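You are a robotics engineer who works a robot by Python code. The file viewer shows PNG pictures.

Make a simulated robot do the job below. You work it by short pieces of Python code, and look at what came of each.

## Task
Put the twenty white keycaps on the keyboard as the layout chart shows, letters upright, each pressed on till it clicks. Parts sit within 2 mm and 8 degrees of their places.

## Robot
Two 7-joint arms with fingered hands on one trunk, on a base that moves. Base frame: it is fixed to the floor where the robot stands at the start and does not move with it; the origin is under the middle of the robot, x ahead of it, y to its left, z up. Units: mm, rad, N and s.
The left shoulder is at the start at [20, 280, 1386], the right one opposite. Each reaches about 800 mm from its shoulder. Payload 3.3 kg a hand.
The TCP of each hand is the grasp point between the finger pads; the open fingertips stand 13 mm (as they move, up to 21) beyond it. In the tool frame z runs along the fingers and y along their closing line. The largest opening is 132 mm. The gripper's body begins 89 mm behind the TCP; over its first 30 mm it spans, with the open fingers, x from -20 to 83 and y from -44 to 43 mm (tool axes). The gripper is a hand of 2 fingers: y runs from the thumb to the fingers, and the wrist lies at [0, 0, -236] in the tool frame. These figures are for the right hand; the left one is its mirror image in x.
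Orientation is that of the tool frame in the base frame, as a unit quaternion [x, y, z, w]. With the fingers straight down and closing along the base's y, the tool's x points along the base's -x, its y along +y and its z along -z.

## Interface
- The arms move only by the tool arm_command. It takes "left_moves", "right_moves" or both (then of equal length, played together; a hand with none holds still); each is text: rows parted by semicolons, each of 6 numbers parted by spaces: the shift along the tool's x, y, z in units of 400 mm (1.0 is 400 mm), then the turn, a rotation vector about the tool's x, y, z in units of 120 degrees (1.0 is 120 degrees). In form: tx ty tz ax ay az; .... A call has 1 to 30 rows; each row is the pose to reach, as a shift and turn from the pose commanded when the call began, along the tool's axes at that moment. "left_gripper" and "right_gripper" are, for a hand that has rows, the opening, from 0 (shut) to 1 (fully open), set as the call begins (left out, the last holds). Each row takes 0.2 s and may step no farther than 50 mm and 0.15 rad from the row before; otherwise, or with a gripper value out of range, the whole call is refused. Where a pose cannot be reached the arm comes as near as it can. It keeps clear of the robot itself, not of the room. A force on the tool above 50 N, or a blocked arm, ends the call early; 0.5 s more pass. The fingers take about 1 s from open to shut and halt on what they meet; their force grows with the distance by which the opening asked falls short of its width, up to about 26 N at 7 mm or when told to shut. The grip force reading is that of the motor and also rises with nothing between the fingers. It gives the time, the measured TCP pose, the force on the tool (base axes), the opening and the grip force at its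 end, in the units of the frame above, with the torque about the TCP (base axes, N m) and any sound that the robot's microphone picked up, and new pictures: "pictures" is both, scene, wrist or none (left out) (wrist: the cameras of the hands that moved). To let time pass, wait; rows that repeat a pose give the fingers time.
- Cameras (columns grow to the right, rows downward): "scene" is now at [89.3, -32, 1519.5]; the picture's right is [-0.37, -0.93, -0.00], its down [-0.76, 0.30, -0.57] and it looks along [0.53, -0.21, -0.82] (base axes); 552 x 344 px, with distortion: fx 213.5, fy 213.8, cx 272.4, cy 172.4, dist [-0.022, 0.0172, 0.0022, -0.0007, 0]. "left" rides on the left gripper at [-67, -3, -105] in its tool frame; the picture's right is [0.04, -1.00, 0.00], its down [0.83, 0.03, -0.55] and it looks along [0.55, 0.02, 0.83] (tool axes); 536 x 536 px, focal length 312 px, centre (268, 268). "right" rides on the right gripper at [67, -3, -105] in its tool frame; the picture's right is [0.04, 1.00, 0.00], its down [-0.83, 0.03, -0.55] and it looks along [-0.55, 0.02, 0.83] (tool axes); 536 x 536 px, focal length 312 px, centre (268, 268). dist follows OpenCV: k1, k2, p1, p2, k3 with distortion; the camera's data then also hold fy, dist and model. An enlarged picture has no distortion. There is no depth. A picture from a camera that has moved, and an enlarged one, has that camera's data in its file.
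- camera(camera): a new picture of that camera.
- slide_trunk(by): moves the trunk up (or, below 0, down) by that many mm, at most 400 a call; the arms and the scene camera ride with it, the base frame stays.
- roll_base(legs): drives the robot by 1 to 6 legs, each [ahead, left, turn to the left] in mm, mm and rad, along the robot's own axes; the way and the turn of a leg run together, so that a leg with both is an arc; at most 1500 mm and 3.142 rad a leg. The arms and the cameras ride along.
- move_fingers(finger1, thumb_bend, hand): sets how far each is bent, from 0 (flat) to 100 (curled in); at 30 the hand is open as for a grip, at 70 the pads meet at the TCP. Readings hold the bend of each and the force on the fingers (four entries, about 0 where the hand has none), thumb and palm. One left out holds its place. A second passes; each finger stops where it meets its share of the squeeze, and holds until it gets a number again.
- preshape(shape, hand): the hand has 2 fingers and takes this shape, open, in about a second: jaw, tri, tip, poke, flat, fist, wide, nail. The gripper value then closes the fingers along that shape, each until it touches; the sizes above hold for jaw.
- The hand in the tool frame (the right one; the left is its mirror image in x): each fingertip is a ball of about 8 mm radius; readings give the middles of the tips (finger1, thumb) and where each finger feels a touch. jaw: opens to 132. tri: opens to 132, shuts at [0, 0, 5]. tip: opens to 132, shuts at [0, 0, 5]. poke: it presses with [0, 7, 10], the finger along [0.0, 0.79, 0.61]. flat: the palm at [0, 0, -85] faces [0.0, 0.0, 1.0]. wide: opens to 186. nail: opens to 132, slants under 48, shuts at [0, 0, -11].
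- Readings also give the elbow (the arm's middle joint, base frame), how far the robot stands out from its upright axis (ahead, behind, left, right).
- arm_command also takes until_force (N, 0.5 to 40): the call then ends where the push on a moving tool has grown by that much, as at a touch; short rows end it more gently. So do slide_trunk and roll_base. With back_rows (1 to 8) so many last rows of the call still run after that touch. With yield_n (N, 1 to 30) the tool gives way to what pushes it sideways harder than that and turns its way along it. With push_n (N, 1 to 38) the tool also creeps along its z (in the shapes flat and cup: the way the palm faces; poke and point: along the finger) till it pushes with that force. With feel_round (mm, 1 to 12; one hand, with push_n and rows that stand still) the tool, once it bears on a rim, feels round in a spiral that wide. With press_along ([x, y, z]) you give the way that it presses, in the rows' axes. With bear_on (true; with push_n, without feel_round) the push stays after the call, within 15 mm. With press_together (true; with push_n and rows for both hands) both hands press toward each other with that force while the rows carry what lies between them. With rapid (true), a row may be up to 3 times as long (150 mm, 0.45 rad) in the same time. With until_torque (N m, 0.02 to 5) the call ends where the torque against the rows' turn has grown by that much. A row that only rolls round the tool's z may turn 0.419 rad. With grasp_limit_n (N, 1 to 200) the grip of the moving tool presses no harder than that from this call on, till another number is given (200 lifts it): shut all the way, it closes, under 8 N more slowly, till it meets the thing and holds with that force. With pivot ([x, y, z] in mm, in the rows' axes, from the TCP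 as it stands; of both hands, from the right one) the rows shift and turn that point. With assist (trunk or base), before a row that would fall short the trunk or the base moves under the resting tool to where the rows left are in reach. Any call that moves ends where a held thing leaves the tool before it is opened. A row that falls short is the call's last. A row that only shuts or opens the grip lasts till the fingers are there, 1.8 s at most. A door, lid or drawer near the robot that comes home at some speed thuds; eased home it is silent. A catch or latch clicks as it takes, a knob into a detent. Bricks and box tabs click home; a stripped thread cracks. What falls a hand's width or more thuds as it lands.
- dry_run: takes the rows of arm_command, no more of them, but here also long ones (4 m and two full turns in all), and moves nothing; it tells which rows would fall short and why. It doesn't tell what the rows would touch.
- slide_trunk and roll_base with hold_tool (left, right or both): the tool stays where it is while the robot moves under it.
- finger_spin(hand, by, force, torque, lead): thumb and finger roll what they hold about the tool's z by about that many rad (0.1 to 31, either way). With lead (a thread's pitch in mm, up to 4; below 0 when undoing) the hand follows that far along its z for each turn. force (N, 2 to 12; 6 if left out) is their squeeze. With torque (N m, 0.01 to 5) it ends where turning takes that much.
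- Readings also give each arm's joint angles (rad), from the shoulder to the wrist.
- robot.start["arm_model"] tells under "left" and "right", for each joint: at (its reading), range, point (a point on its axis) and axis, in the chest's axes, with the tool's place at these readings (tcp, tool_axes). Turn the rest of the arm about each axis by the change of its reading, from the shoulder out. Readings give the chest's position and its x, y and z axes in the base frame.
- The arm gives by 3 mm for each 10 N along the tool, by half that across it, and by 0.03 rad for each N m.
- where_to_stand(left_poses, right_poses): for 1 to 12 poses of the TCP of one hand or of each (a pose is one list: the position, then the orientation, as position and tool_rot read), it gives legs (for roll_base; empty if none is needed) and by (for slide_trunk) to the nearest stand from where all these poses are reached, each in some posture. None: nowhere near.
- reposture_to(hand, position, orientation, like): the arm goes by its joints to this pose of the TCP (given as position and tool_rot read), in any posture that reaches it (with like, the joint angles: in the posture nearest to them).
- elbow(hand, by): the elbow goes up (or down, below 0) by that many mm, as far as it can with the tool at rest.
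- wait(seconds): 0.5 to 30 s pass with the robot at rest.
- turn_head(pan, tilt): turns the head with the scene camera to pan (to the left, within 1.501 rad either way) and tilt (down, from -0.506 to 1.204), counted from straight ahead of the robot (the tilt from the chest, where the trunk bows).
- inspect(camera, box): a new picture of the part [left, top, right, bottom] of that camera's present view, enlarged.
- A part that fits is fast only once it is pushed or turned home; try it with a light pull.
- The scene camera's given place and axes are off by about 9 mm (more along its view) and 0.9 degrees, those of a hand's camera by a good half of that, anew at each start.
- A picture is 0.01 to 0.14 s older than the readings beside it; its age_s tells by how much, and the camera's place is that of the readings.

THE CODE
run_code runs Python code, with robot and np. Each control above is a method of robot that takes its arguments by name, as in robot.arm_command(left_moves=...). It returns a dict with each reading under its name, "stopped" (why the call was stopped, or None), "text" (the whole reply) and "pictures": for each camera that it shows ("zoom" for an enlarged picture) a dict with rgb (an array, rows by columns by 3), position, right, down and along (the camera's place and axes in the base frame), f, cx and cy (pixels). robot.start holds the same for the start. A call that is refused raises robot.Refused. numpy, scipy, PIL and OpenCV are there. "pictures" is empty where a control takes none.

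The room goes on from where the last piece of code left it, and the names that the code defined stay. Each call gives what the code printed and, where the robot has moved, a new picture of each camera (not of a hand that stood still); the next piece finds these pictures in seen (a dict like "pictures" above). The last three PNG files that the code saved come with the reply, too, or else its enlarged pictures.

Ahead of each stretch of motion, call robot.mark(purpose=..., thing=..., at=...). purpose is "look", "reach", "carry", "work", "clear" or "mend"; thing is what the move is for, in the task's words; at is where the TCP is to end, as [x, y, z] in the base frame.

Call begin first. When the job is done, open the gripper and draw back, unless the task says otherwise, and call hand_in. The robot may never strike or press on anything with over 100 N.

Request:
begin()

```text
The code runs in /workdir/runs/start0.
time: 0.0
left_position: [282.8, -30.1, 1223.4]
left_tool_rot: [-0.001, 1.0, 0.001, 0.0]
left_ft_force: [-0.3, -0.1, 0.1]
left_ft_torque: [-0.04, 0.01, 0.0]
left_opening: 131.9
left_finger_force: 0.0
left_shape: jaw
left_bend: [30.0, 30.0]
left_finger forces: [0.0, 0.0, 0.0, 0.0, 0.0, 0.0]
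left_fingertips: [[0.1, 73.3, 4.9], [0.0, -75.2, 5.0]]
left_joint angles: [2.183, -0.25, -1.634, 1.55, -1.349, 0.592, -1.293]
left_elbow: [246.8, 179.1, 1541.8]
right_position: [300.9, -277.4, 1136.8]
right_tool_rot: [0.001, 1.0, 0.0, -0.002]
right_ft_force: [-0.2, -0.1, -1.0]
right_ft_torque: [-0.02, 0.02, -0.01]
right_opening: 131.8
right_finger_force: 0.1
right_shape: jaw
right_bend: [30.0, 30.0]
right_finger forces: [0.0, 0.1, 0.1, 0.0, 0.1, 0.0]
right_fingertips: [[-0.1, 73.5, 5.6], [-0.4, -73.8, 5.1]]
right_joint angles: [1.936, 0.789, -1.758, 2.288, -1.461, 0.237, 1.489]
right_elbow: [231.9, -466.5, 1460.6]
trunk travel left (down, up): [-667.0, 94.0]
robot x, y, heading: [-0.3, 1.5, 0.0]
stands out: [374.0, 280.0, 341.0, 535.0]
chest position: [5.6, -2.6, 1384.5]
chest axes: [[1.0, 0.0, -0.0047], [0.0, 1.0, 0.0018], [0.0047, -0.0018, 1.0]]
head pan, tilt: [-0.379, 0.958]
at 0 s; pictures: scene, right, left
```

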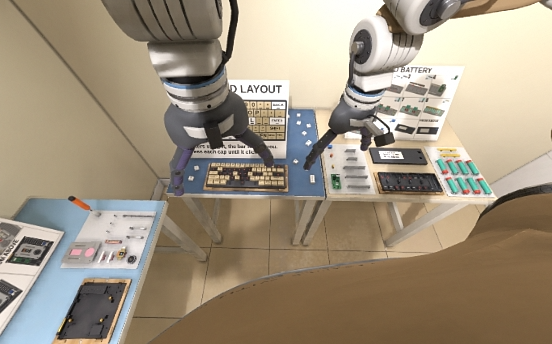

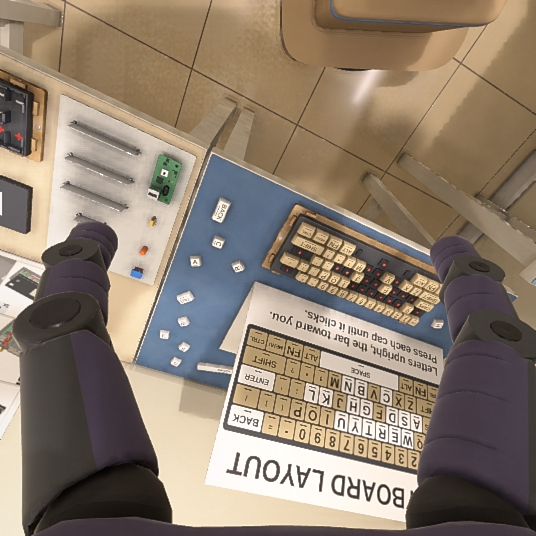

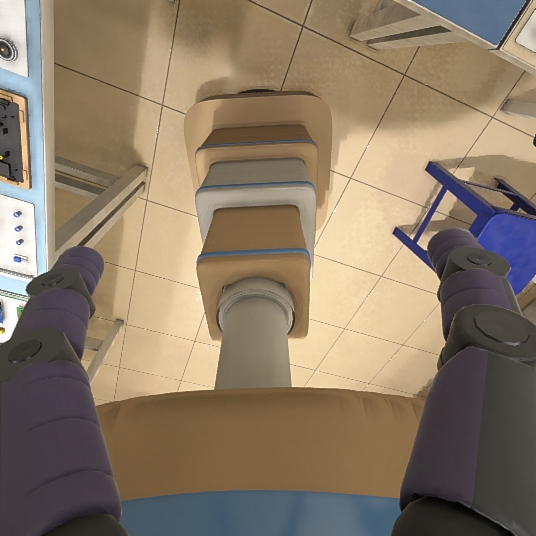

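```python
import json
from PIL import Image
print(robot.start.keys())
for k,v in robot.start.items():
    if k not in('pictures','text','arm_model'): print(k,v)
print(robot.start['arm_model'])
for k,p in robot.start['pictures'].items():
    print(k,{a:(b if a!='rgb' else b.shape) for a,b in p.items()})
r=robot.inspect(camera='scene',box=[160,70,340,210])
print(r['text'])
r2=robot.inspect(camera='right',box=[200,260,460,520])
r3=robot.inspect(camera='right',box=[130,170,310,390])
```

```text
dict_keys(['stopped', 'text', 'time', 'left_position', 'left_tool_rot', 'left_ft_force', 'left_ft_torque', 'left_opening', 'left_finger_force', 'left_shape', 'left_bend', 'left_finger forces', 'left_fingertips', 'left_joint angles', 'left_elbow', 'right_position', 'right_tool_rot', 'right_ft_force', 'right_ft_torque', 'right_opening', 'right_finger_force', 'right_shape', 'right_bend', 'right_finger forces', 'right_fingertips', 'right_joint angles', 'right_elbow', 'trunk travel left (down, up)', 'robot x, y, heading', 'stands out', 'chest position', 'chest axes', 'head pan, tilt', 'pictures', 'arm_model'])
stopped None
time 0.0
left_position [282.8, -30.1, 1223.4]
left_tool_rot [-0.001, 1.0, 0.001, 0.0]
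left_ft_force [-0.3, -0.1, 0.1]
left_ft_torque [-0.04, 0.01, 0.0]
left_opening 131.9
left_finger_force 0.0
left_shape jaw
left_bend [30.0, 30.0]
left_finger forces [0.0, 0.0, 0.0, 0.0, 0.0, 0.0]
left_fingertips [[0.1, 73.3, 4.9], [0.0, -75.2, 5.0]]
left_joint angles [2.183, -0.25, -1.634, 1.55, -1.349, 0.592, -1.293]
left_elbow [246.8, 179.1, 1541.8]
right_position [300.9, -277.4, 1136.8]
right_tool_rot [0.001, 1.0, 0.0, -0.002]
right_ft_force [-0.2, -0.1, -1.0]
right_ft_torque [-0.02, 0.02, -0.01]
right_opening 131.8
right_finger_force 0.1
right_shape jaw
right_bend [30.0, 30.0]
right_finger forces [0.0, 0.1, 0.1, 0.0, 0.1, 0.0]
right_fingertips [[-0.1, 73.5, 5.6], [-0.4, -73.8, 5.1]]
right_joint angles [1.936, 0.789, -1.758, 2.288, -1.461, 0.237, 1.489]
right_elbow [231.9, -466.5, 1460.6]
trunk travel left (down, up) [-667.0, 94.0]
robot x, y, heading [-0.3, 1.5, 0.0]
stands out [374.0, 280.0, 341.0, 535.0]
chest position [5.6, -2.6, 1384.5]
chest axes [[1.0, 0.0, -0.0047], [0.0, 1.0, 0.0018], [0.0047, -0.0018, 1.0]]
head pan, tilt [-0.379, 0.958]
{'left': {'at': [2.18288, -0.24958, -1.63433, 1.54968, -1.34984, 0.59132, -1.29399], 'range': [[-1.15192, 2.96706], [-0.40143, 2.56563], [-2.56563, 2.56563], [0.03491, 2.51327], [-1.46608, 1.46608], [-2.00713, 2.00713], [-3.00197, 3.00197]], 'point': [[15.5, 216.6, 0.6], [15.5, 282.7, 0.5], [84.6, 261.2, 49.4], [241.3, 183.7, 158.0], [234.5, -15.3, 138.2], [272.8, -26.2, 79.8], [273.2, -26.3, 24.8]], 'axis': [[0.0, -1.0, 0.0018], [-0.5772, 0.0015, 0.8166], [-0.7913, 0.246, -0.5598], [0.5888, 0.06, -0.806], [-0.7946, 0.2255, -0.5637], [0.2734, 0.9619, -0.0006], [-0.0071, 0.0026, 1.0]], 'slides': [False, False, False, False, False, False, False], 'tcp': [274.5, -26.8, -156.6], 'tool_axes': [[-1.0, 0.0001, -0.0071], [0.0001, 1.0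, -0.0026], [0.0071, -0.0026, -1.0]]}, 'right': {'at': [1.93487, 0.78941, -1.75737, 2.2883, -1.45997, 0.23719, 1.48929], 'range': [[-1.15192, 2.96706], [-0.40143, 2.56563], [-2.56563, 2.56563], [0.03491, 2.51327], [-1.46608, 1.46608], [-2.00713, 2.00713], [-3.00197, 3.00197]], 'point': [[15.5, -211.7, 1.3], [15.5, -277.8, 1.5], [72.9, -339.7, 23.7], [227.2, -464.7, 77.6], [276.1, -271.3, 62.7], [293.1, -272.9, -6.0], [293.5, -273.1, -60.9]], 'axis': [[0.0, -1.0, 0.0018], [0.3591, -0.0017, -0.9333], [0.6573, -0.7095, 0.2542], [-0.23, 0.1323, 0.9642], [0.9671, -0.0794, 0.2416], [0.0824, 0.9966, -0.0025], [0.0066, -0.003, -1.0]], 'slides': [False, False, False, False, False, False, False], 'tcp': [294.7, -273.6, -242.3], 'tool_axes': [[-1.0, 0.001, -0.0066], [0.001, 1.0, -0.003], [0.0066, -0.003, -1.0]]}}
scene {'position': array([  89.3,  -32. , 1519.5]), 'right': array([-3.693e-01, -9.293e-01, -5.000e-04]), 'down': array([-0.7626,  0.3034, -0.5713]), 'along': array([ 0.5311, -0.2107, -0.8207]), 'f': 213.5, 'cx': 272.4, 'cy': 172.4, 'fy': 213.8, 'dist': array([-0.022 ,  0.0172,  0.0022, -0.0007,  0.    ]), 'model': 'radial', 'age_s': 0.028, 'rgb': (344, 552, 3)}
right {'position': array([ 235.6, -279.5, 1243.7]), 'right': array([-0.0395,  0.9992,  0.0016]), 'down': array([0.8333, 0.0321, 0.5518]), 'along': array([ 0.5513,  0.0231, -0.834 ]), 'f': 311.7, 'cx': 268.0, 'cy': 268.0, 'age_s': 0.028, 'rgb': (536, 536, 3)}
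left {'position': array([ 349.1,  -34.9, 1331. ]), 'right': array([-0.0422, -0.9991, -0.0011]), 'down': array([-0.8318,  0.0345,  0.5541]), 'along': array([-0.5535,  0.0244, -0.8325]), 'f': 311.7, 'cx': 268.0, 'cy': 268.0, 'age_s': 0.016, 'rgb': (536, 536, 3)}
2.46 times; it has an f, cx and cy of its own
at 0 s; pictures: 002_zoom.png, 003_zoom.png, 004_zoom.png
```

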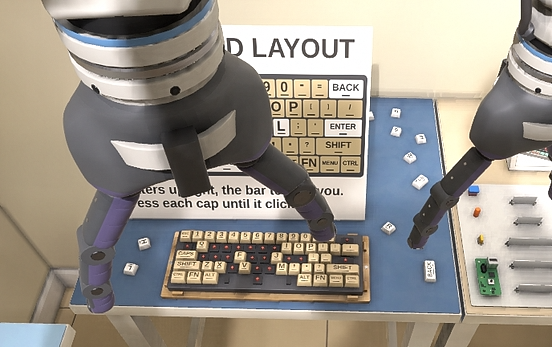

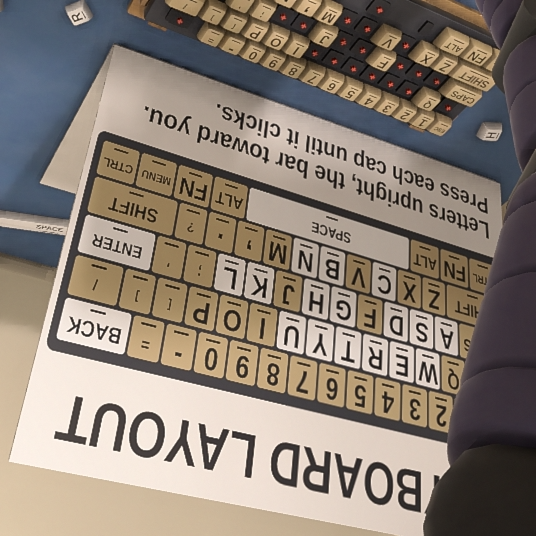

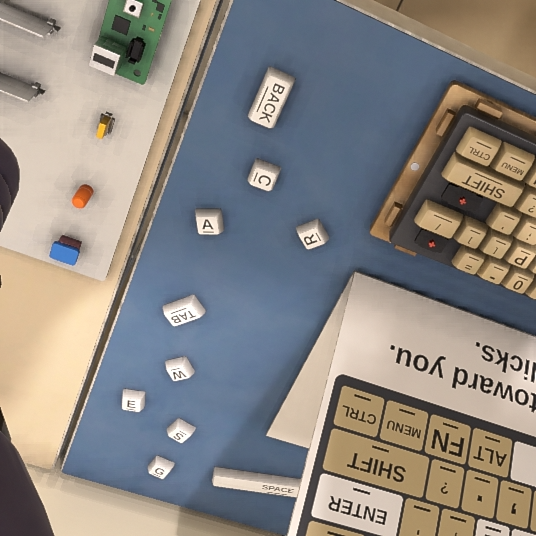

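```python
import cv2
from scipy.spatial.transform import Rotation as R
np.set_printoptions(precision=2,suppress=True,linewidth=160)
def ray(p,u,v):
    x=(u-p['cx'])/p['f']; y=(v-p['cy'])/p.get('fy',p['f'])
    if p.get('dist') is not None and np.any(p['dist']):
        K=np.array([[p['f'],0,p['cx']],[0,p.get('fy',p['f']),p['cy']],[0,0,1]])
        x,y=cv2.undistortPoints(np.array([[[u,v]]],float),K,np.array(p['dist']))[0,0]
    d=np.array(p['along'])+x*np.array(p['right'])+y*np.array(p['down'])
    return np.array(p['position'],float),d/np.linalg.norm(d)
def onz(p,u,v,z):
    o,d=ray(p,u,v); return o+d*(z-o[2])/d[2]
def tri(rays):
    A=np.zeros((3,3));b=np.zeros(3)
    for o,d in rays:
        M=np.eye(3)-np.outer(d,d);A+=M;b+=M@o
    X=np.linalg.solve(A,b)
    return X,[np.linalg.norm((np.eye(3)-np.outer(d,d))@(X-o)) for o,d in rays]
def proj(p,X):
    d=np.array(X,float)-p['position']; z=d@p['along']
    return np.stack([p['cx']+p['f']*(d@p['right'])/z,p['cy']+p.get('fy',p['f'])*(d@p['down'])/z],-1)
zs=r['pictures']['zoom']; zr=r3['pictures']['zoom']
print({a:b for a,b in zs.items() if a!='rgb'})
for n,a,b in [('BACK',(429,271),(271,97)),('R',(389,228),(312,236)),('TAB',(420,181),(183,311)),('W',(409,158),(179,370)),('G',(396,113),(160,469)),('corner',(434,98),(62,470))]:
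    print(n,tri([ray(zs,*a),ray(zr,*b)]))
a=robot.inspect(camera='right',box=[255,190,455,340])
b=robot.inspect(camera='scene',box=[160,130,250,205])
c=robot.inspect(camera='scene',box=[250,95,340,205])
```

```text
{'position': array([  89.3,  -32. , 1519.5]), 'right': array([-0.37, -0.93, -0.  ]), 'down': array([-0.76,  0.3 , -0.57]), 'along': array([ 0.53, -0.21, -0.82]), 'f': 525.4, 'cx': 331.4, 'cy': 254.1, 'age_s': 0.028}
BACK (array([ 420.59, -331.41,  851.37]), [np.float64(16.16217684816722), np.float64(16.162176848167263)])
R (array([ 534.08, -316.79,  822.22]), [np.float64(16.886468628252498), np.float64(16.886468628252185)])
TAB (array([ 628.29, -423.51,  794.12]), [np.float64(18.841360939936255), np.float64(18.84136093993625)])
W (array([ 715.3 , -444.84,  765.91]), [np.float64(17.510840555793088), np.float64(17.510840555793134)])
G (array([ 868.2 , -488.12,  745.87]), [np.float64(16.91152186664445), np.float64(16.911521866644357)])
corner (array([ 913.57, -608.28,  714.69]), [np.float64(18.901006766187137), np.float64(18.90100676618713)])
at 0 s; pictures: 005_zoom.png, 006_zoom.png, 007_zoom.png
```

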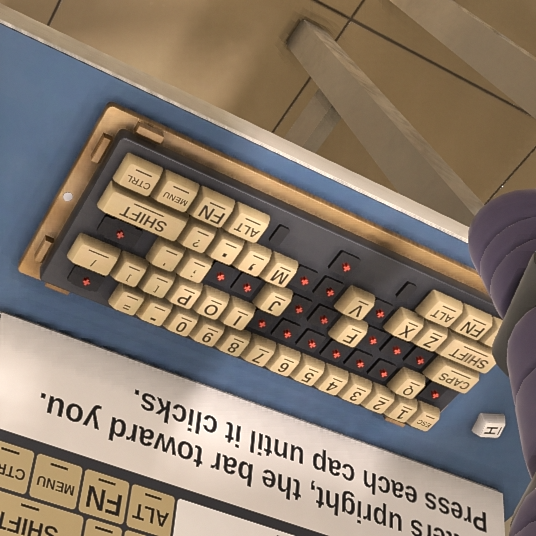

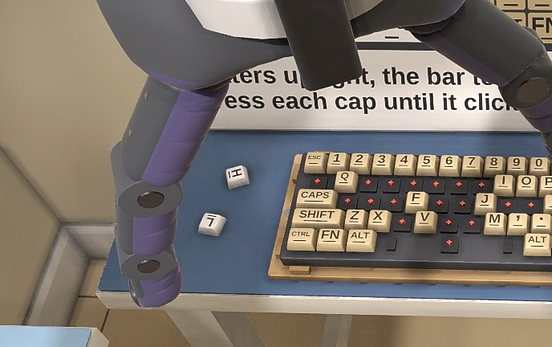

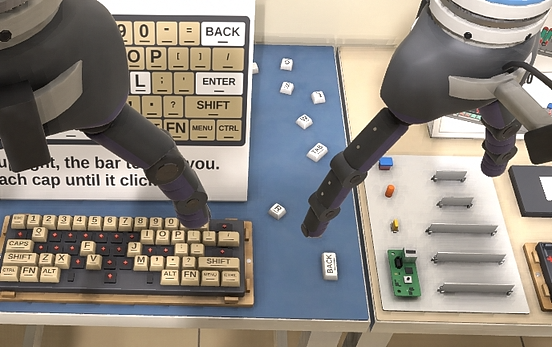

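```python
from scipy import ndimage as ndi
from scipy.optimize import least_squares
def reds(p,minA=4):
    im=p['rgb'].astype(float)
    s=im[...,0]-np.maximum(im[...,1],im[...,2])
    m=(s>50)&(im[...,0]>1.8*im[...,1])
    lab,n=ndi.label(ndi.binary_dilation(m,iterations=1))
    out=[]
    for i in range(1,n+1):
        mm=(lab==i)
        if (mm&m).sum()>=minA:
            w=np.clip(s,0,None)*mm
            ys,xs=np.nonzero(mm)
            out.append(((xs*w[mm]).sum()/w.sum(),(ys*w[mm]).sum()/w.sum(),(mm&m).sum()))
    return np.array(out)
KEY={'BACK':(14,0),'TAB':(.75,1),'W':(3,1),'E':(4,1),'R':(5,1),'T':(6,1),'Y':(7,1),'U':(8,1),'A':(2.25,2),'S':(3.25,2),'D':(4.25,2),'G':(6.25,2),'H':(7.25,2),'K':(9.25,2),'L':(10.25,2),'ENTER':(13.875,2),'C':(4.75,3),'B':(6.75,3),'N':(7.75,3),'SPACE':(6.875,4)}
pa=a['pictures']['zoom']
ra=reds(pa);print(ra)
s2=robot.inspect(camera='scene',box=[200,145,292,205])['pictures']['zoom']
rs=reds(s2,2);print(rs)
```

```text
[[119.6  234.53  27.  ]
 [345.89 266.87  44.  ]
 [220.41 276.37  38.  ]
 [304.06 280.89  46.  ]
 [ 85.88 281.52  31.  ]
 [246.86 287.5   37.  ]
 [329.93 292.36  32.  ]
 [298.75 309.26  33.  ]
 [379.9  313.52  37.  ]
 [323.61 319.87  35.  ]
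 [261.6  323.77  32.  ]
 [286.97 334.03  37.  ]
 [372.5  340.23  43.  ]
 [311.71 343.8   39.  ]
 [396.45 350.35  39.  ]
 [335.93 353.9   38.  ]
 [419.98 360.35  35.  ]
 [359.93 363.71  31.  ]
 [383.38 373.34  31.  ]
 [434.88 394.71  34.  ]]
[[465.12 124.15  13.  ]
 [ 89.7  139.12  26.  ]
 [153.37 140.66  25.  ]
 [181.71 141.33  25.  ]
 [209.87 142.01  26.  ]
 [238.39 142.69  24.  ]
 [266.51 142.99  19.  ]
 [294.97 143.45  15.  ]
 [127.6  163.68  25.  ]
 [156.37 164.44  22.  ]
 [185.05 165.23  22.  ]
 [242.42 166.01  19.  ]
 [271.08 166.58  21.  ]
 [328.64 168.35  21.  ]
 [357.26 169.27  19.  ]
 [461.12 170.93  12.  ]
 [195.73 189.83  31.  ]
 [253.96 190.64  21.  ]
 [282.89 192.2   23.  ]
 [254.75 216.06  22.  ]]
at 0 s; pictures: 008_zoom.png
```

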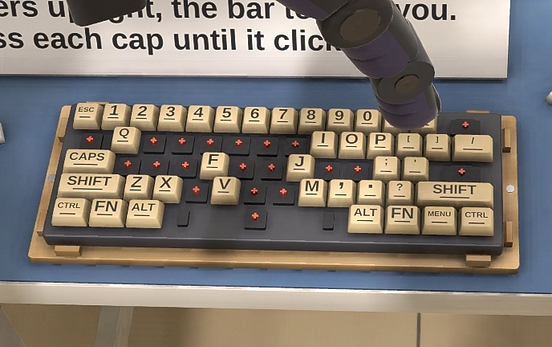

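```python
na=['ENTER','SPACE','L','N','BACK','K','B','H','C','G','U','Y','D','T','S','R','A','E','W','TAB']
ns=['BACK','TAB','W','E','R','T','Y','U','A','S','D','G','H','K','L','ENTER','C','B','N','SPACE']
U=19.05
def kpt(n): return np.array([KEY[n][0]*U,-KEY[n][1]*U,0.])
def pnp(p,names,uv):
    obj=np.array([kpt(n) for n in names]);K=np.array([[p['f'],0,p['cx']],[0,p['f'],p['cy']],[0,0,1]])
    ok,rv,tv,e=cv2.solvePnPGeneric(obj,np.ascontiguousarray(uv[:,:2]),K,None,flags=cv2.SOLVEPNP_IPPE)
    Rc=np.array([p['right'],p['down'],p['along']]).T
    for r_,t_ in zip(rv,tv):
        r_,t_=cv2.solvePnPRefineLM(obj,np.ascontiguousarray(uv[:,:2]),K,None,r_,t_)
        pr=cv2.projectPoints(obj,r_,t_,K,None)[0][:,0]
        Rk=Rc@cv2.Rodrigues(r_)[0];tk=Rc@t_[:,0]+p['position']
        print('rms',np.sqrt(((pr-uv[:,:2])**2).mean()),'origin',tk,'centre',tk+Rk@np.array([7.5*U,-2*U,0]),'x',np.round(Rk[:,0],3).tolist(),'z',np.round(Rk[:,2],3).tolist())
def flatfit(p,names,uv):
    obj=np.array([kpt(n) for n in names])
    def f(x):
        X=obj@R.from_rotvec([0,0,x[3]]).as_matrix().T+x[:3]
        return (proj(p,X)-uv[:,:2]).ravel()
    s=least_squares(f,[600,0,830,-1.9]);print('flat',s.x,np.sqrt((s.fun**2).mean()), s.x[3]+np.pi/2, s.x[:3]+R.from_rotvec([0,0,s.x[3]]).apply([7.5*U,-2*U,0]))
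pnp(pa,na,ra);flatfit(pa,na,ra);pnp(s2,ns,rs);flatfit(s2,ns,rs)
```

```text
rms 0.13333543054167046 origin [621.13   8.06 822.91] centre [ 529.63 -108.09  823.97] x [-0.396, -0.918, 0.006] z [0.009, 0.002, 1.0]
rms 8.415665618988937 origin [623.97  25.   840.75] centre [576.14 -84.4  753.52] x [-0.174, -0.884, -0.434] z [-0.779, -0.146, 0.61]
flat [621.79   8.74 822.68  -1.98] 0.21431558701408626 -0.40459954111191854 [ 530.52 -107.6   822.68]
rms 0.17970128250783587 origin [646.73   6.97 847.51] centre [ 556.19 -109.91  845.21] x [-0.388, -0.922, -0.01] z [-0.026, 0.0, 1.0]
rms 2.096261742702419 origin [617.7   12.23 890.83] centre [ 565.5  -112.3   830.56] x [-0.273, -0.945, -0.183] z [-0.897, 0.182, 0.402]
flat [646.37   6.79 846.76  -1.97] 0.3522657229080328 -0.40393145218506654 [ 555.18 -109.61  846.76]
at 0 s; pictures: none, as the robot has not moved
```

```python
H0=-0.404
e1=np.array([np.cos(H0),np.sin(H0),0]);e2=np.array([-np.sin(H0),np.cos(H0),0]);e3=np.array([0,0,1.])
TB=np.array([e1,e2,e3])
def tb(X): return TB@np.array(X)
pr0=robot.start['pictures']['right'];ps0=robot.start['pictures']['scene']
for n,b_ in [('BACK',(271,97)),('C',(264,176)),('A',(208,221)),('R',(312,236)),('TAB',(183,311)),('W',(179,370)),('E',(133,402)),('S',(181,432)),('G',(160,469)),('SPend',(214,480))]:
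    print(n,tb(onz(zr,*b_,810)))
for n,b_ in [('farcorner',(62,470)),('signfoot',(356,272)),('signback',(267,436)),('board',(454,83)),('board',(371,235))]:
    print(n,tb(onz(zr,*b_,800)))
print('front right corner',tb(onz(pr0,212,152,800)))
print('sign left foot',tb(onz(pa,503,492,800)))
print('H',tb(onz(pa,490,428,810)))
for n,uv in [('fl',(168,194)),('fr',(324,196)),('br',(314,109)),('signtopR',(288,80)),('signfootR',(286,159))]:
    print(n,tb(onz(ps0,*uv,824)))
print('signtop',tb(tri([ray(ps0,289,80),ray(pr0,206,484)])[0]))
print('signfoot',tb(tri([ray(ps0,286,159),ray(pr0,255,282)])[0]))
x=robot.inspect(camera='scene',box=[130,60,250,200])
y=robot.inspect(camera='scene',box=[0,130,330,344])
z=robot.inspect(camera='right',box=[400,230,536,400])
```

```text
BACK [ 521.53 -147.83  810.  ]
C [ 574.84 -132.54  810.  ]
A [ 623.45 -154.58  810.  ]
R [604.64 -86.63 810.  ]
TAB [ 705.65 -146.78  810.  ]
W [ 763.33 -132.27  810.  ]
E [ 812.45 -155.26  810.  ]
S [ 829.44 -110.48  810.  ]
G [ 881.26 -113.24  810.  ]
SPend [875.19 -66.93 810.  ]
farcorner [ 932.01 -189.29  800.  ]
signfoot [626.23 -44.31 800.  ]
signback [814.67 -42.09 800.  ]
board [469.   -48.72 800.  ]
board [592.64 -47.93 800.  ]
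front right corner [ 452.18 -188.8   800.  ]
sign left foot [617.11 373.25 800.  ]
H [563.93 306.27 810.  ]
fl [471.6  404.27 824.  ]
fr [ 477.77 -174.7   824.  ]
br [ 972.18 -180.82  824.  ]
signtopR [1225.15  -54.5   824.  ]
signfootR [647.86 -36.3  824.  ]
signtop [ 837.46  -31.38 1048.05]
signfoot [641.1  -41.03 807.79]
at 0 s; pictures: 009_zoom.png, 010_zoom.png, 011_zoom.png
```

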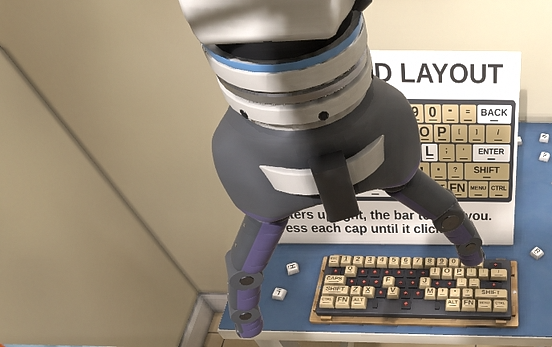

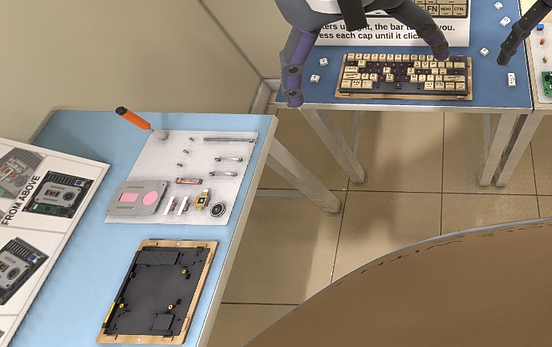

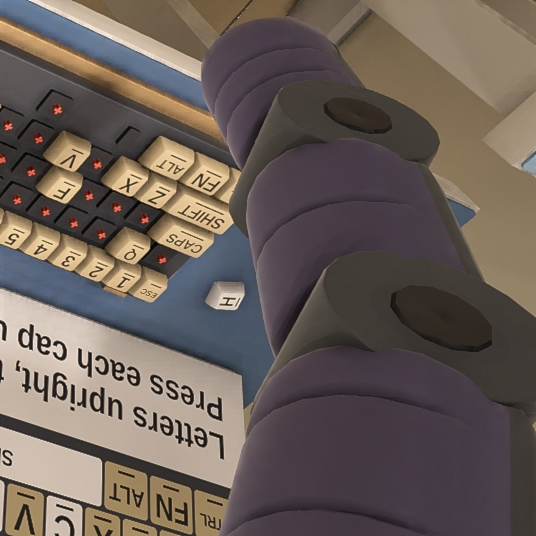

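```python
import time
AM=robot.start['arm_model']
def fk(side,q,full=False):
    m=AM[side];T=np.eye(4);pts=[];axs=[]
    for i in range(7):
        p=np.array(m['point'][i]);ax=np.array(m['axis'][i]);ax=ax/np.linalg.norm(ax)
        pts.append(T[:3,:3]@p+T[:3,3]);axs.append(T[:3,:3]@ax)
        Rm=R.from_rotvec(ax*(q[i]-m['at'][i])).as_matrix()
        A=np.eye(4);A[:3,:3]=Rm;A[:3,3]=p-Rm@p;T=T@A
    P=T[:3,:3]@np.array(m['tcp'])+T[:3,3];Rt=T[:3,:3]@np.array(m['tool_axes']).T
    return (P,Rt,np.array(pts),np.array(axs)) if full else (P,Rt)
def ik(side,P,Rt,q0,n=1,w=0.5):
    m=AM[side];lo,hi=np.array(m['range']).T;best=None
    rng=np.random.default_rng(0)
    for k in range(n):
        qs=np.clip(q0 if k==0 else q0+rng.normal(0,.8,7),lo+.011,hi-.011)
        def f(q):
            p,r_=fk(side,q)
            return np.r_[p-P,300*R.from_matrix(r_@Rt.T).as_rotvec(),w*(q-q0)]
        s=least_squares(f,qs,bounds=(lo+.01,hi-.01))
        e=np.linalg.norm(s.fun[:6])
        if best is None or e<best[1]-.5: best=(s.x,e)
        if best[1]<.5: break
    return best
def Rdown(yaw,tilt=0):  # yaw about the vertical; tilt: fingers lean ahead
    return (R.from_rotvec([0,-tilt,0])*R.from_rotvec([0,0,yaw])*R.from_quat([0,1,0,0])).as_matrix()
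q0=np.array(AM['right']['at'])
for dz in (-200,-300,-400,-500):
  for y in (-280,-100,50):
    row=[]
    for x in (200,300,400,450,500,550,580):
        q,e=ik('right',np.array([x,y,dz]),Rdown(0),q0,3);row.append(round(e))
    print(dz,y,row)
o,d=ray(pr0,206,484);o=tb(o);d=tb(d);print('sign top',o+d*(-44-o[1])/d[1])
pl0=robot.start['pictures']['left']
for zz in (100,200,300,400): print(zz,onz(pl0,268,92,zz),onz(pl0,185,115,zz),onz(pl0,330,115,zz))
for zz in (500,600,700,800,900): print(zz,onz(pl0,198,150,zz),onz(pl0,198,192,zz),onz(pl0,198,256,zz),onz(pl0,308,252,zz))
k=robot.inspect(camera='left',box=[130,60,400,400])
```

```text
-200 -280 [35, 0, 0, 0, 0, 19, 39]
-200 -100 [0, 0, 0, 0, 0, 33, 53]
-200 50 [0, 0, 19, 37, 57, 79, 96]
-300 -280 [29, 0, 0, 0, 0, 10, 31]
-300 -100 [0, 0, 0, 0, 0, 29, 49]
-300 50 [3, 0, 18, 38, 59, 81, 97]
-400 -280 [0, 0, 0, 0, 0, 17, 39]
-400 -100 [0, 0, 0, 0, 6, 39, 59]
-400 50 [3, 0, 25, 46, 68, 92, 108]
-500 -280 [0, 0, 0, 0, 5, 40, 62]
-500 -100 [0, 0, 0, 0, 30, 49, 71]
-500 50 [0, 0, 24, 46, 71, 100, 119]
sign top [ 761.75  -44.   1065.75]
100 [259.   -29.61 100.  ] [199.75 270.02 100.  ] [ 177.94 -248.03  100.  ]
200 [266.32 -30.04 200.  ] [211.88 245.25 200.  ] [ 191.84 -230.72  200.  ]
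300 [273.64 -30.47 300.  ] [224.01 220.48 300.  ] [ 205.75 -213.4   300.  ]
400 [280.96 -30.9  400.  ] [236.14 195.71 400.  ] [ 219.65 -196.09  400.  ]
500 [166.37 153.08 500.  ] [ 55.99 171.58 500.  ] [-149.35  206.    500.  ] [-149.08 -136.8   500.  ]
600 [188.36 130.46 600.  ] [ 91.26 146.73 600.  ] [-89.37 177.01 600.  ] [ -89.13 -124.53  600.  ]
700 [210.35 107.84 700.  ] [126.53 121.89 700.  ] [-29.39 148.02 700.  ] [ -29.18 -112.27  700.  ]
800 [232.34  85.22 800.  ] [161.8   97.04 800.  ] [ 30.59 119.03 800.  ] [  30.77 -100.01  800.  ]
900 [254.33  62.6  900.  ] [197.08  72.19 900.  ] [ 90.58  90.04 900.  ] [ 90.72 -87.75 900.  ]
at 0 s; pictures: 012_zoom.png
```

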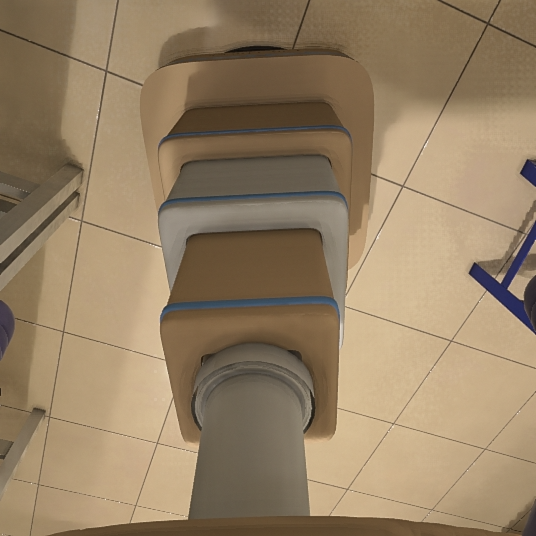

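```python
def topview(p,z,x0,x1,y0,y1,s=1.0,axes=None,org=(0,0)):
    # picture up = ahead, picture left = left (table axes)
    A=TB if axes is None else axes
    a_=np.arange(x1,x0,-1/s);l_=np.arange(y1,y0,-1/s)
    AA,LL=np.meshgrid(a_,l_,indexing='ij')
    X=AA[...,None]*A[0]+LL[...,None]*A[1]+z*e3
    d=X-p['position'];zz=d@p['along']
    x=(d@p['right'])/zz;y=(d@p['down'])/zz
    if p.get('dist') is not None:
        k1,k2,p1,p2,k3=p['dist'];r2_=x*x+y*y;f_=1+k1*r2_+k2*r2_**2
        x,y=x*f_+2*p1*x*y+p2*(r2_+2*x*x),y*f_+p1*(r2_+2*y*y)+2*p2*x*y
    u=p['cx']+p['f']*x;v=p['cy']+p.get('fy',p['f'])*y;u[zz<1]=-10
    return cv2.remap(p['rgb'],u.astype(np.float32),v.astype(np.float32),cv2.INTER_LINEAR)
def grid(im,x1,y1,s,step):
    im=im.copy();h,w=im.shape[:2]
    for a_ in range(int(x1//step*step),int(x1-h/s),-step):
        v=int((x1-a_)*s);cv2.line(im,(0,v),(w,v),(255,0,0),1);cv2.putText(im,str(a_),(2,v-2),0,.4,(255,255,0),1)
    for l in range(int(y1//step*step),int(y1-w/s),-step):
        u=int((y1-l)*s);cv2.line(im,(u,0),(u,h),(255,0,0),1);cv2.putText(im,str(l),(u+2,12),0,.4,(255,255,0),1)
    return im
def save(im,n): Image.fromarray(im).save(n)
s=.5
save(np.hstack([grid(topview(ps0,0,-600,1200,-900,1000,s),1200,1000,s,200),grid(topview(pl0,0,-600,1200,-900,1000,s),1200,1000,s,200)]),'floor.png')
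save(np.hstack([grid(topview(ps0,815,-600,1200,-900,1000,s),1200,1000,s,200),grid(topview(pr0,0,-600,1200,-900,1000,s),1200,1000,s,200)]),'top.png')
```

```text
at 0 s; pictures: floor.png, top.png
```

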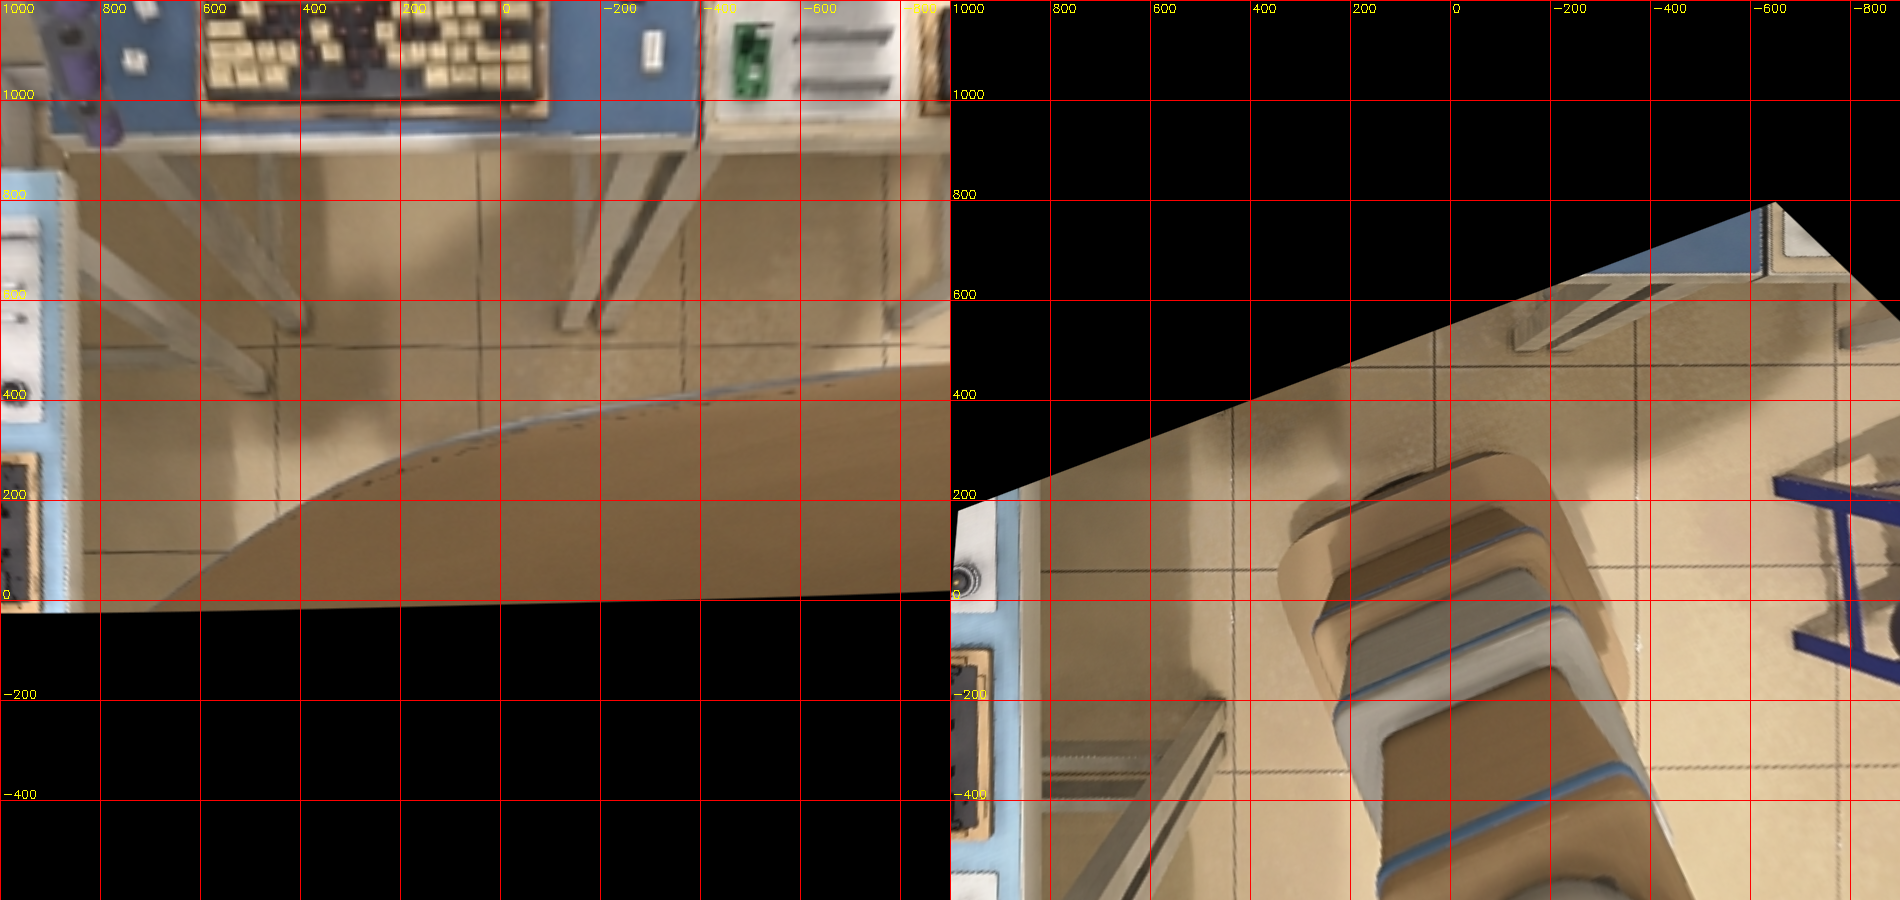

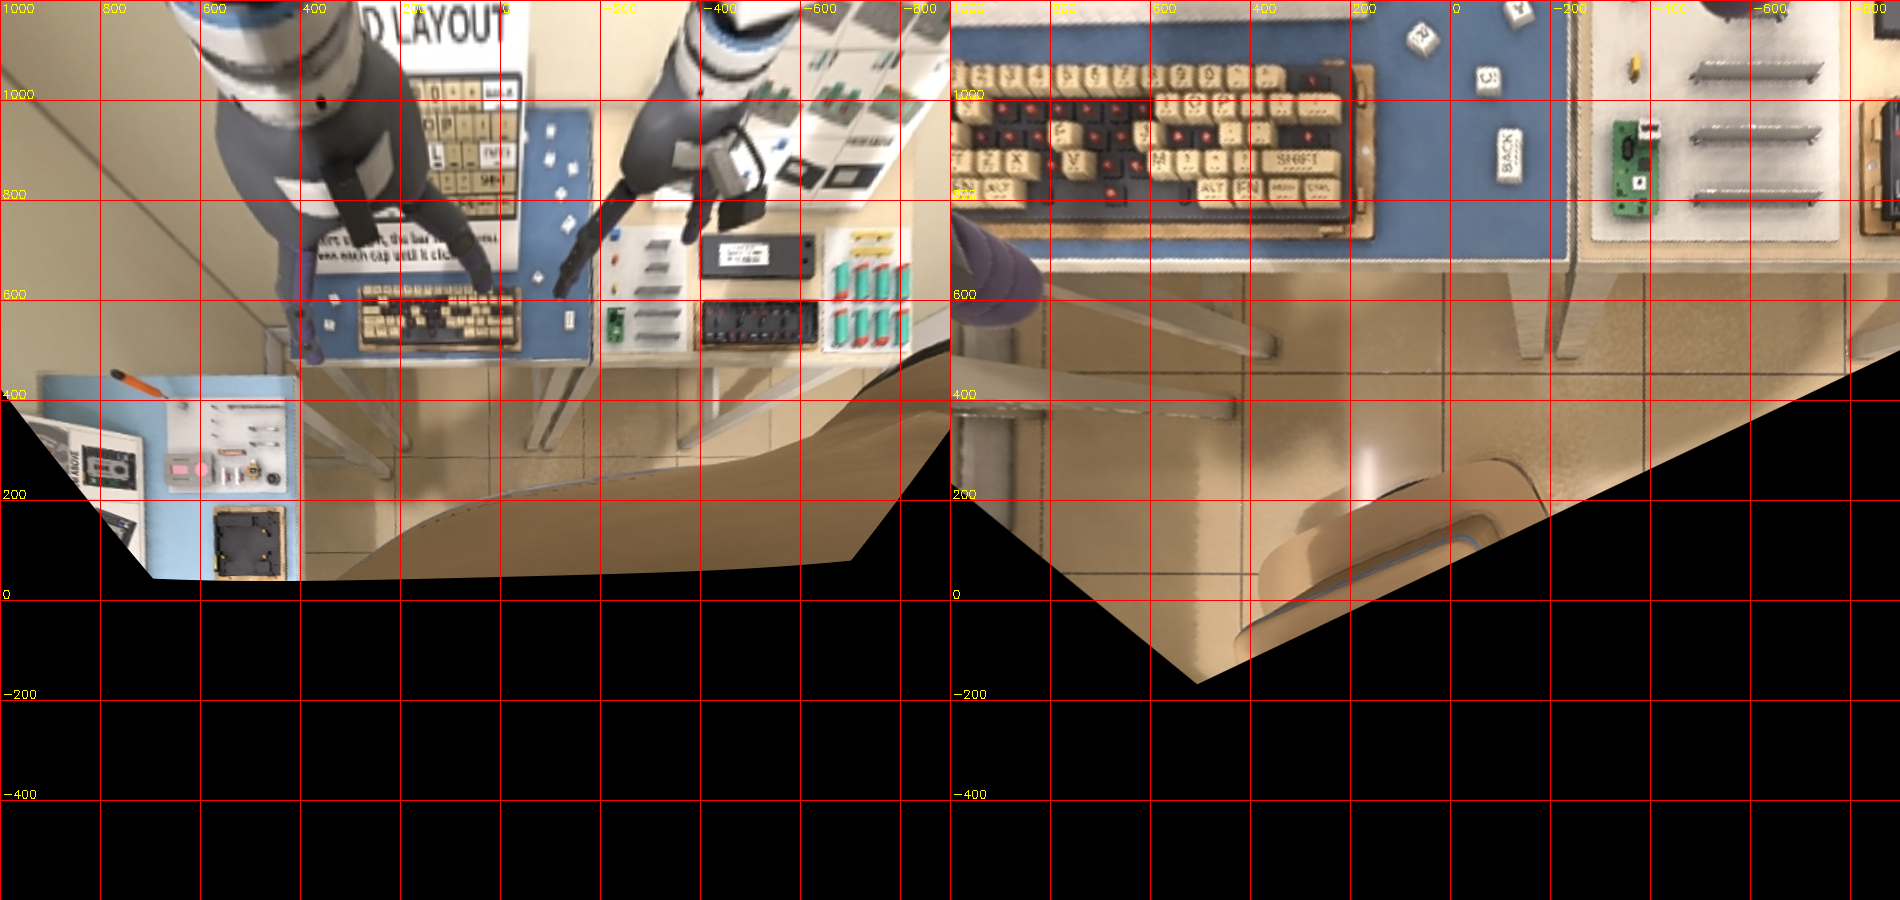

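```python
def fkJ(side,q):
    P,Rt,pts,axs=fk(side,q,True)
    J=np.vstack([np.cross(axs,P-pts).T,axs.T]);return P,Rt,J,pts
def ikf(side,P,Rt,q0,it=60):
    lo,hi=np.array(AM[side]['range']).T;q=np.array(q0,float)
    for i in range(it):
        p,r_,J,pts=fkJ(side,q)
        e=np.r_[P-p,250*R.from_matrix(Rt@r_.T).as_rotvec()];J[3:]*=250
        if np.linalg.norm(e)<.2: break
        act=np.ones(7,bool)
        for _ in range(3):
            Ja=J*act;dq=Ja.T@np.linalg.solve(Ja@Ja.T+100*np.eye(6),e)
            bad=((q<=lo+.021)&(dq<0))|((q>=hi-.021)&(dq>0))
            if not (bad&act).any(): break
            act&=~bad
        m=np.abs(dq).max()
        if m>.3: dq*=.3/m
        q=np.clip(q+dq,lo+.02,hi-.02)
    return q,np.linalg.norm(e),pts
def reach(side,P,n=6):
    rng=np.random.default_rng(1);best=None;lo,hi=np.array(AM[side]['range']).T
    for k in range(n):
        qs=np.array(AM[side]['at']) if k==0 else rng.uniform(lo,hi)
        qs[6]=0
        # yaw free: take the yaw that the wrist gives
        q,e,pts=ikf(side,P,Rdown(rng.uniform(-1,1)),qs,40)
        if best is None or e<best[1]: best=(q,e,pts)
        if e<1: break
    return best
t0=time.time()
for dz in (-250,-480,-560,-640):
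    print('dz',dz)
    for ang in (0,-45,-90,-120):
        print(' ang',ang,[ (rr,round(reach('right',np.array([15+rr*np.cos(np.radians(ang)),-278+rr*np.sin(np.radians(ang)),dz]))[1])) for rr in (0,80,150,250,400,450,490,530,560)])
print(time.time()-t0)
```

```text
dz -250
 ang 0 [(0, 167), (80, 112), (150, 61), (250, 0), (400, 0), (450, 0), (490, 0), (530, 15), (560, 37)]
 ang -45 [(0, 167), (80, 111), (150, 60), (250, 0), (400, 0), (450, 0), (490, 0), (530, 0), (560, 0)]
 ang -90 [(0, 167), (80, 110), (150, 60), (250, 0), (400, 0), (450, 0), (490, 0), (530, 0), (560, 1)]
 ang -120 [(0, 167), (80, 111), (150, 60), (250, 0), (400, 0), (450, 0), (490, 0), (530, 0), (560, 16)]
dz -480
 ang 0 [(0, 1), (80, 0), (150, 0), (250, 0), (400, 0), (450, 0), (490, 3), (530, 39), (560, 64)]
 ang -45 [(0, 1), (80, 0), (150, 0), (250, 0), (400, 0), (450, 0), (490, 0), (530, 24), (560, 54)]
 ang -90 [(0, 1), (80, 0), (150, 0), (250, 0), (400, 0), (450, 0), (490, 0), (530, 20), (560, 44)]
 ang -120 [(0, 1), (80, 0), (150, 0), (250, 0), (400, 0), (450, 0), (490, 0), (530, 23), (560, 56)]
dz -560
 ang 0 [(0, 0), (80, 0), (150, 0), (250, 0), (400, 0), (450, 4), (490, 32), (530, 68), (560, 88)]
 ang -45 [(0, 0), (80, 0), (150, 0), (250, 0), (400, 0), (450, 0), (490, 28), (530, 64), (560, 90)]
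 ang -90 [(0, 0), (80, 0), (150, 0), (250, 0), (400, 0), (450, 0), (490, 23), (530, 53), (560, 73)]
 ang -120 [(0, 0), (80, 0), (150, 0), (250, 0), (400, 0), (450, 0), (490, 29), (530, 65), (560, 94)]
dz -640
 ang 0 [(0, 0), (80, 0), (150, 0), (250, 0), (400, 14), (450, 45), (490, 78), (530, 108), (560, 130)]
 ang -45 [(0, 0), (80, 0), (150, 0), (250, 0), (400, 7), (450, 45), (490, 75), (530, 105), (560, 128)]
 ang -90 [(0, 0), (80, 0), (150, 0), (250, 0), (400, 7), (450, 40), (490, 67), (530, 93), (560, 110)]
 ang -120 [(0, 0), (80, 0), (150, 0), (250, 0), (400, 8), (450, 47), (490, 79), (530, 113), (560, 132)]
19.444597721099854
at 0 s; pictures: none, as the robot has not moved
```

```python
def rows_for(P0,R0,poses):
    out=[]
    for P,Rt in poses:
        t=R0.T@(np.array(P)-P0)/400;a_=R.from_matrix(R0.T@Rt).as_rotvec()/np.radians(120)
        out.append(' '.join('%.6f'%v for v in np.r_[t,a_]))
    return '; '.join(out)
st=robot.start
P0=np.array(st['right_position']);R0=R.from_quat(st['right_tool_rot']).as_matrix()
def virt(stand,a_,l,z,yaw):
    ca,cl,h,cz=stand;Rz=R.from_rotvec([0,0,-h]).as_matrix()
    return Rz@np.array([a_-ca,l-cl,0])+[0,0,z+1384.5-cz],Rdown(yaw-h)
def test(stand,pts):
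    try:
        d=robot.dry_run(right_moves=rows_for(P0,R0,[virt(stand,*p) for p in pts]))
        return d['text']
    except robot.Refused as e: return 'REF '+str(e)
path=[(560,250,1000,0),(540,130,900,0),(540,130,825,0),(540,130,870,0),(690,130,1110,0),(790,130,1110,0),(870,130,1000,0),(870,130,810,0),(870,340,830,0),(870,340,1000,0),(790,300,1110,0),(690,250,1110,0),(540,80,870,0),(540,80,825,0),(600,-110,850,0),(880,-110,810,0)]
for stand in [(190,150,np.radians(65),1300),(190,130,np.radians(85),1300),(190,130,np.radians(85),1350),(230,130,np.radians(85),1350)]:
    print(stand,test(stand,path),'\n')
```

```text
(190, 150, np.float64(1.1344640137963142), 1300) right hand would fall short: row 2, 3, 4, 5, 6, 7, 8, 9, 10, 13, 14, 15, 16 (row 2: joint 3, 4 at its end (1 is at the shoulder); short by 149.0 mm and 0.0 rad; another posture of the arm reaches the last pose; with assist the robot looks for a place from which the rows are in reach)
right fingertips at the last pose, as now bent (base frame): [[124.0, -703.0, 892.0], [-10.0, -766.0, 891.0]] 

(190, 130, np.float64(1.4835298641951802), 1300) right hand would fall short: row 1, 2, 3, 4, 5, 6, 7, 8, 9, 11, 12, 13, 14, 15, 16 (row 1: joint 3, 4 at its end (1 is at the shoulder); short by 112.0 mm and 0.942 rad; another posture of the arm reaches the last pose; with assist the robot looks for a place from which the rows are in reach)
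right fingertips at the last pose, as now bent (base frame): [[-104.0, -701.0, 891.0], [-252.0, -714.0, 891.0]] 

(190, 130, np.float64(1.4835298641951802), 1350) right hand would fall short: row 1, 2, 3, 4, 5, 6, 7, 8, 9, 11, 12, 13, 14, 15, 16 (row 1: joint 3, 4 at its end (1 is at the shoulder); short by 119.0 mm and 0.873 rad; another posture of the arm reaches the last pose; with assist the robot looks for a place from which the rows are in reach)
right fingertips at the last pose, as now bent (base frame): [[-104.0, -701.0, 841.0], [-251.0, -714.0, 841.0]] 

(230, 130, np.float64(1.4835298641951802), 1350) right hand would fall short: row 1, 2, 3, 4, 5, 6, 7, 8, 11, 12, 13, 14, 15, 16 (row 1: joint 3, 4 at its end (1 is at the shoulder); short by 119.0 mm and 0.942 rad; another posture of the arm reaches the last pose; with assist the robot looks for a place from which the rows are in reach)
right fingertips at the last pose, as now bent (base frame): [[-108.0, -662.0, 841.0], [-255.0, -675.0, 840.0]]
at 0 s; pictures: scene
```

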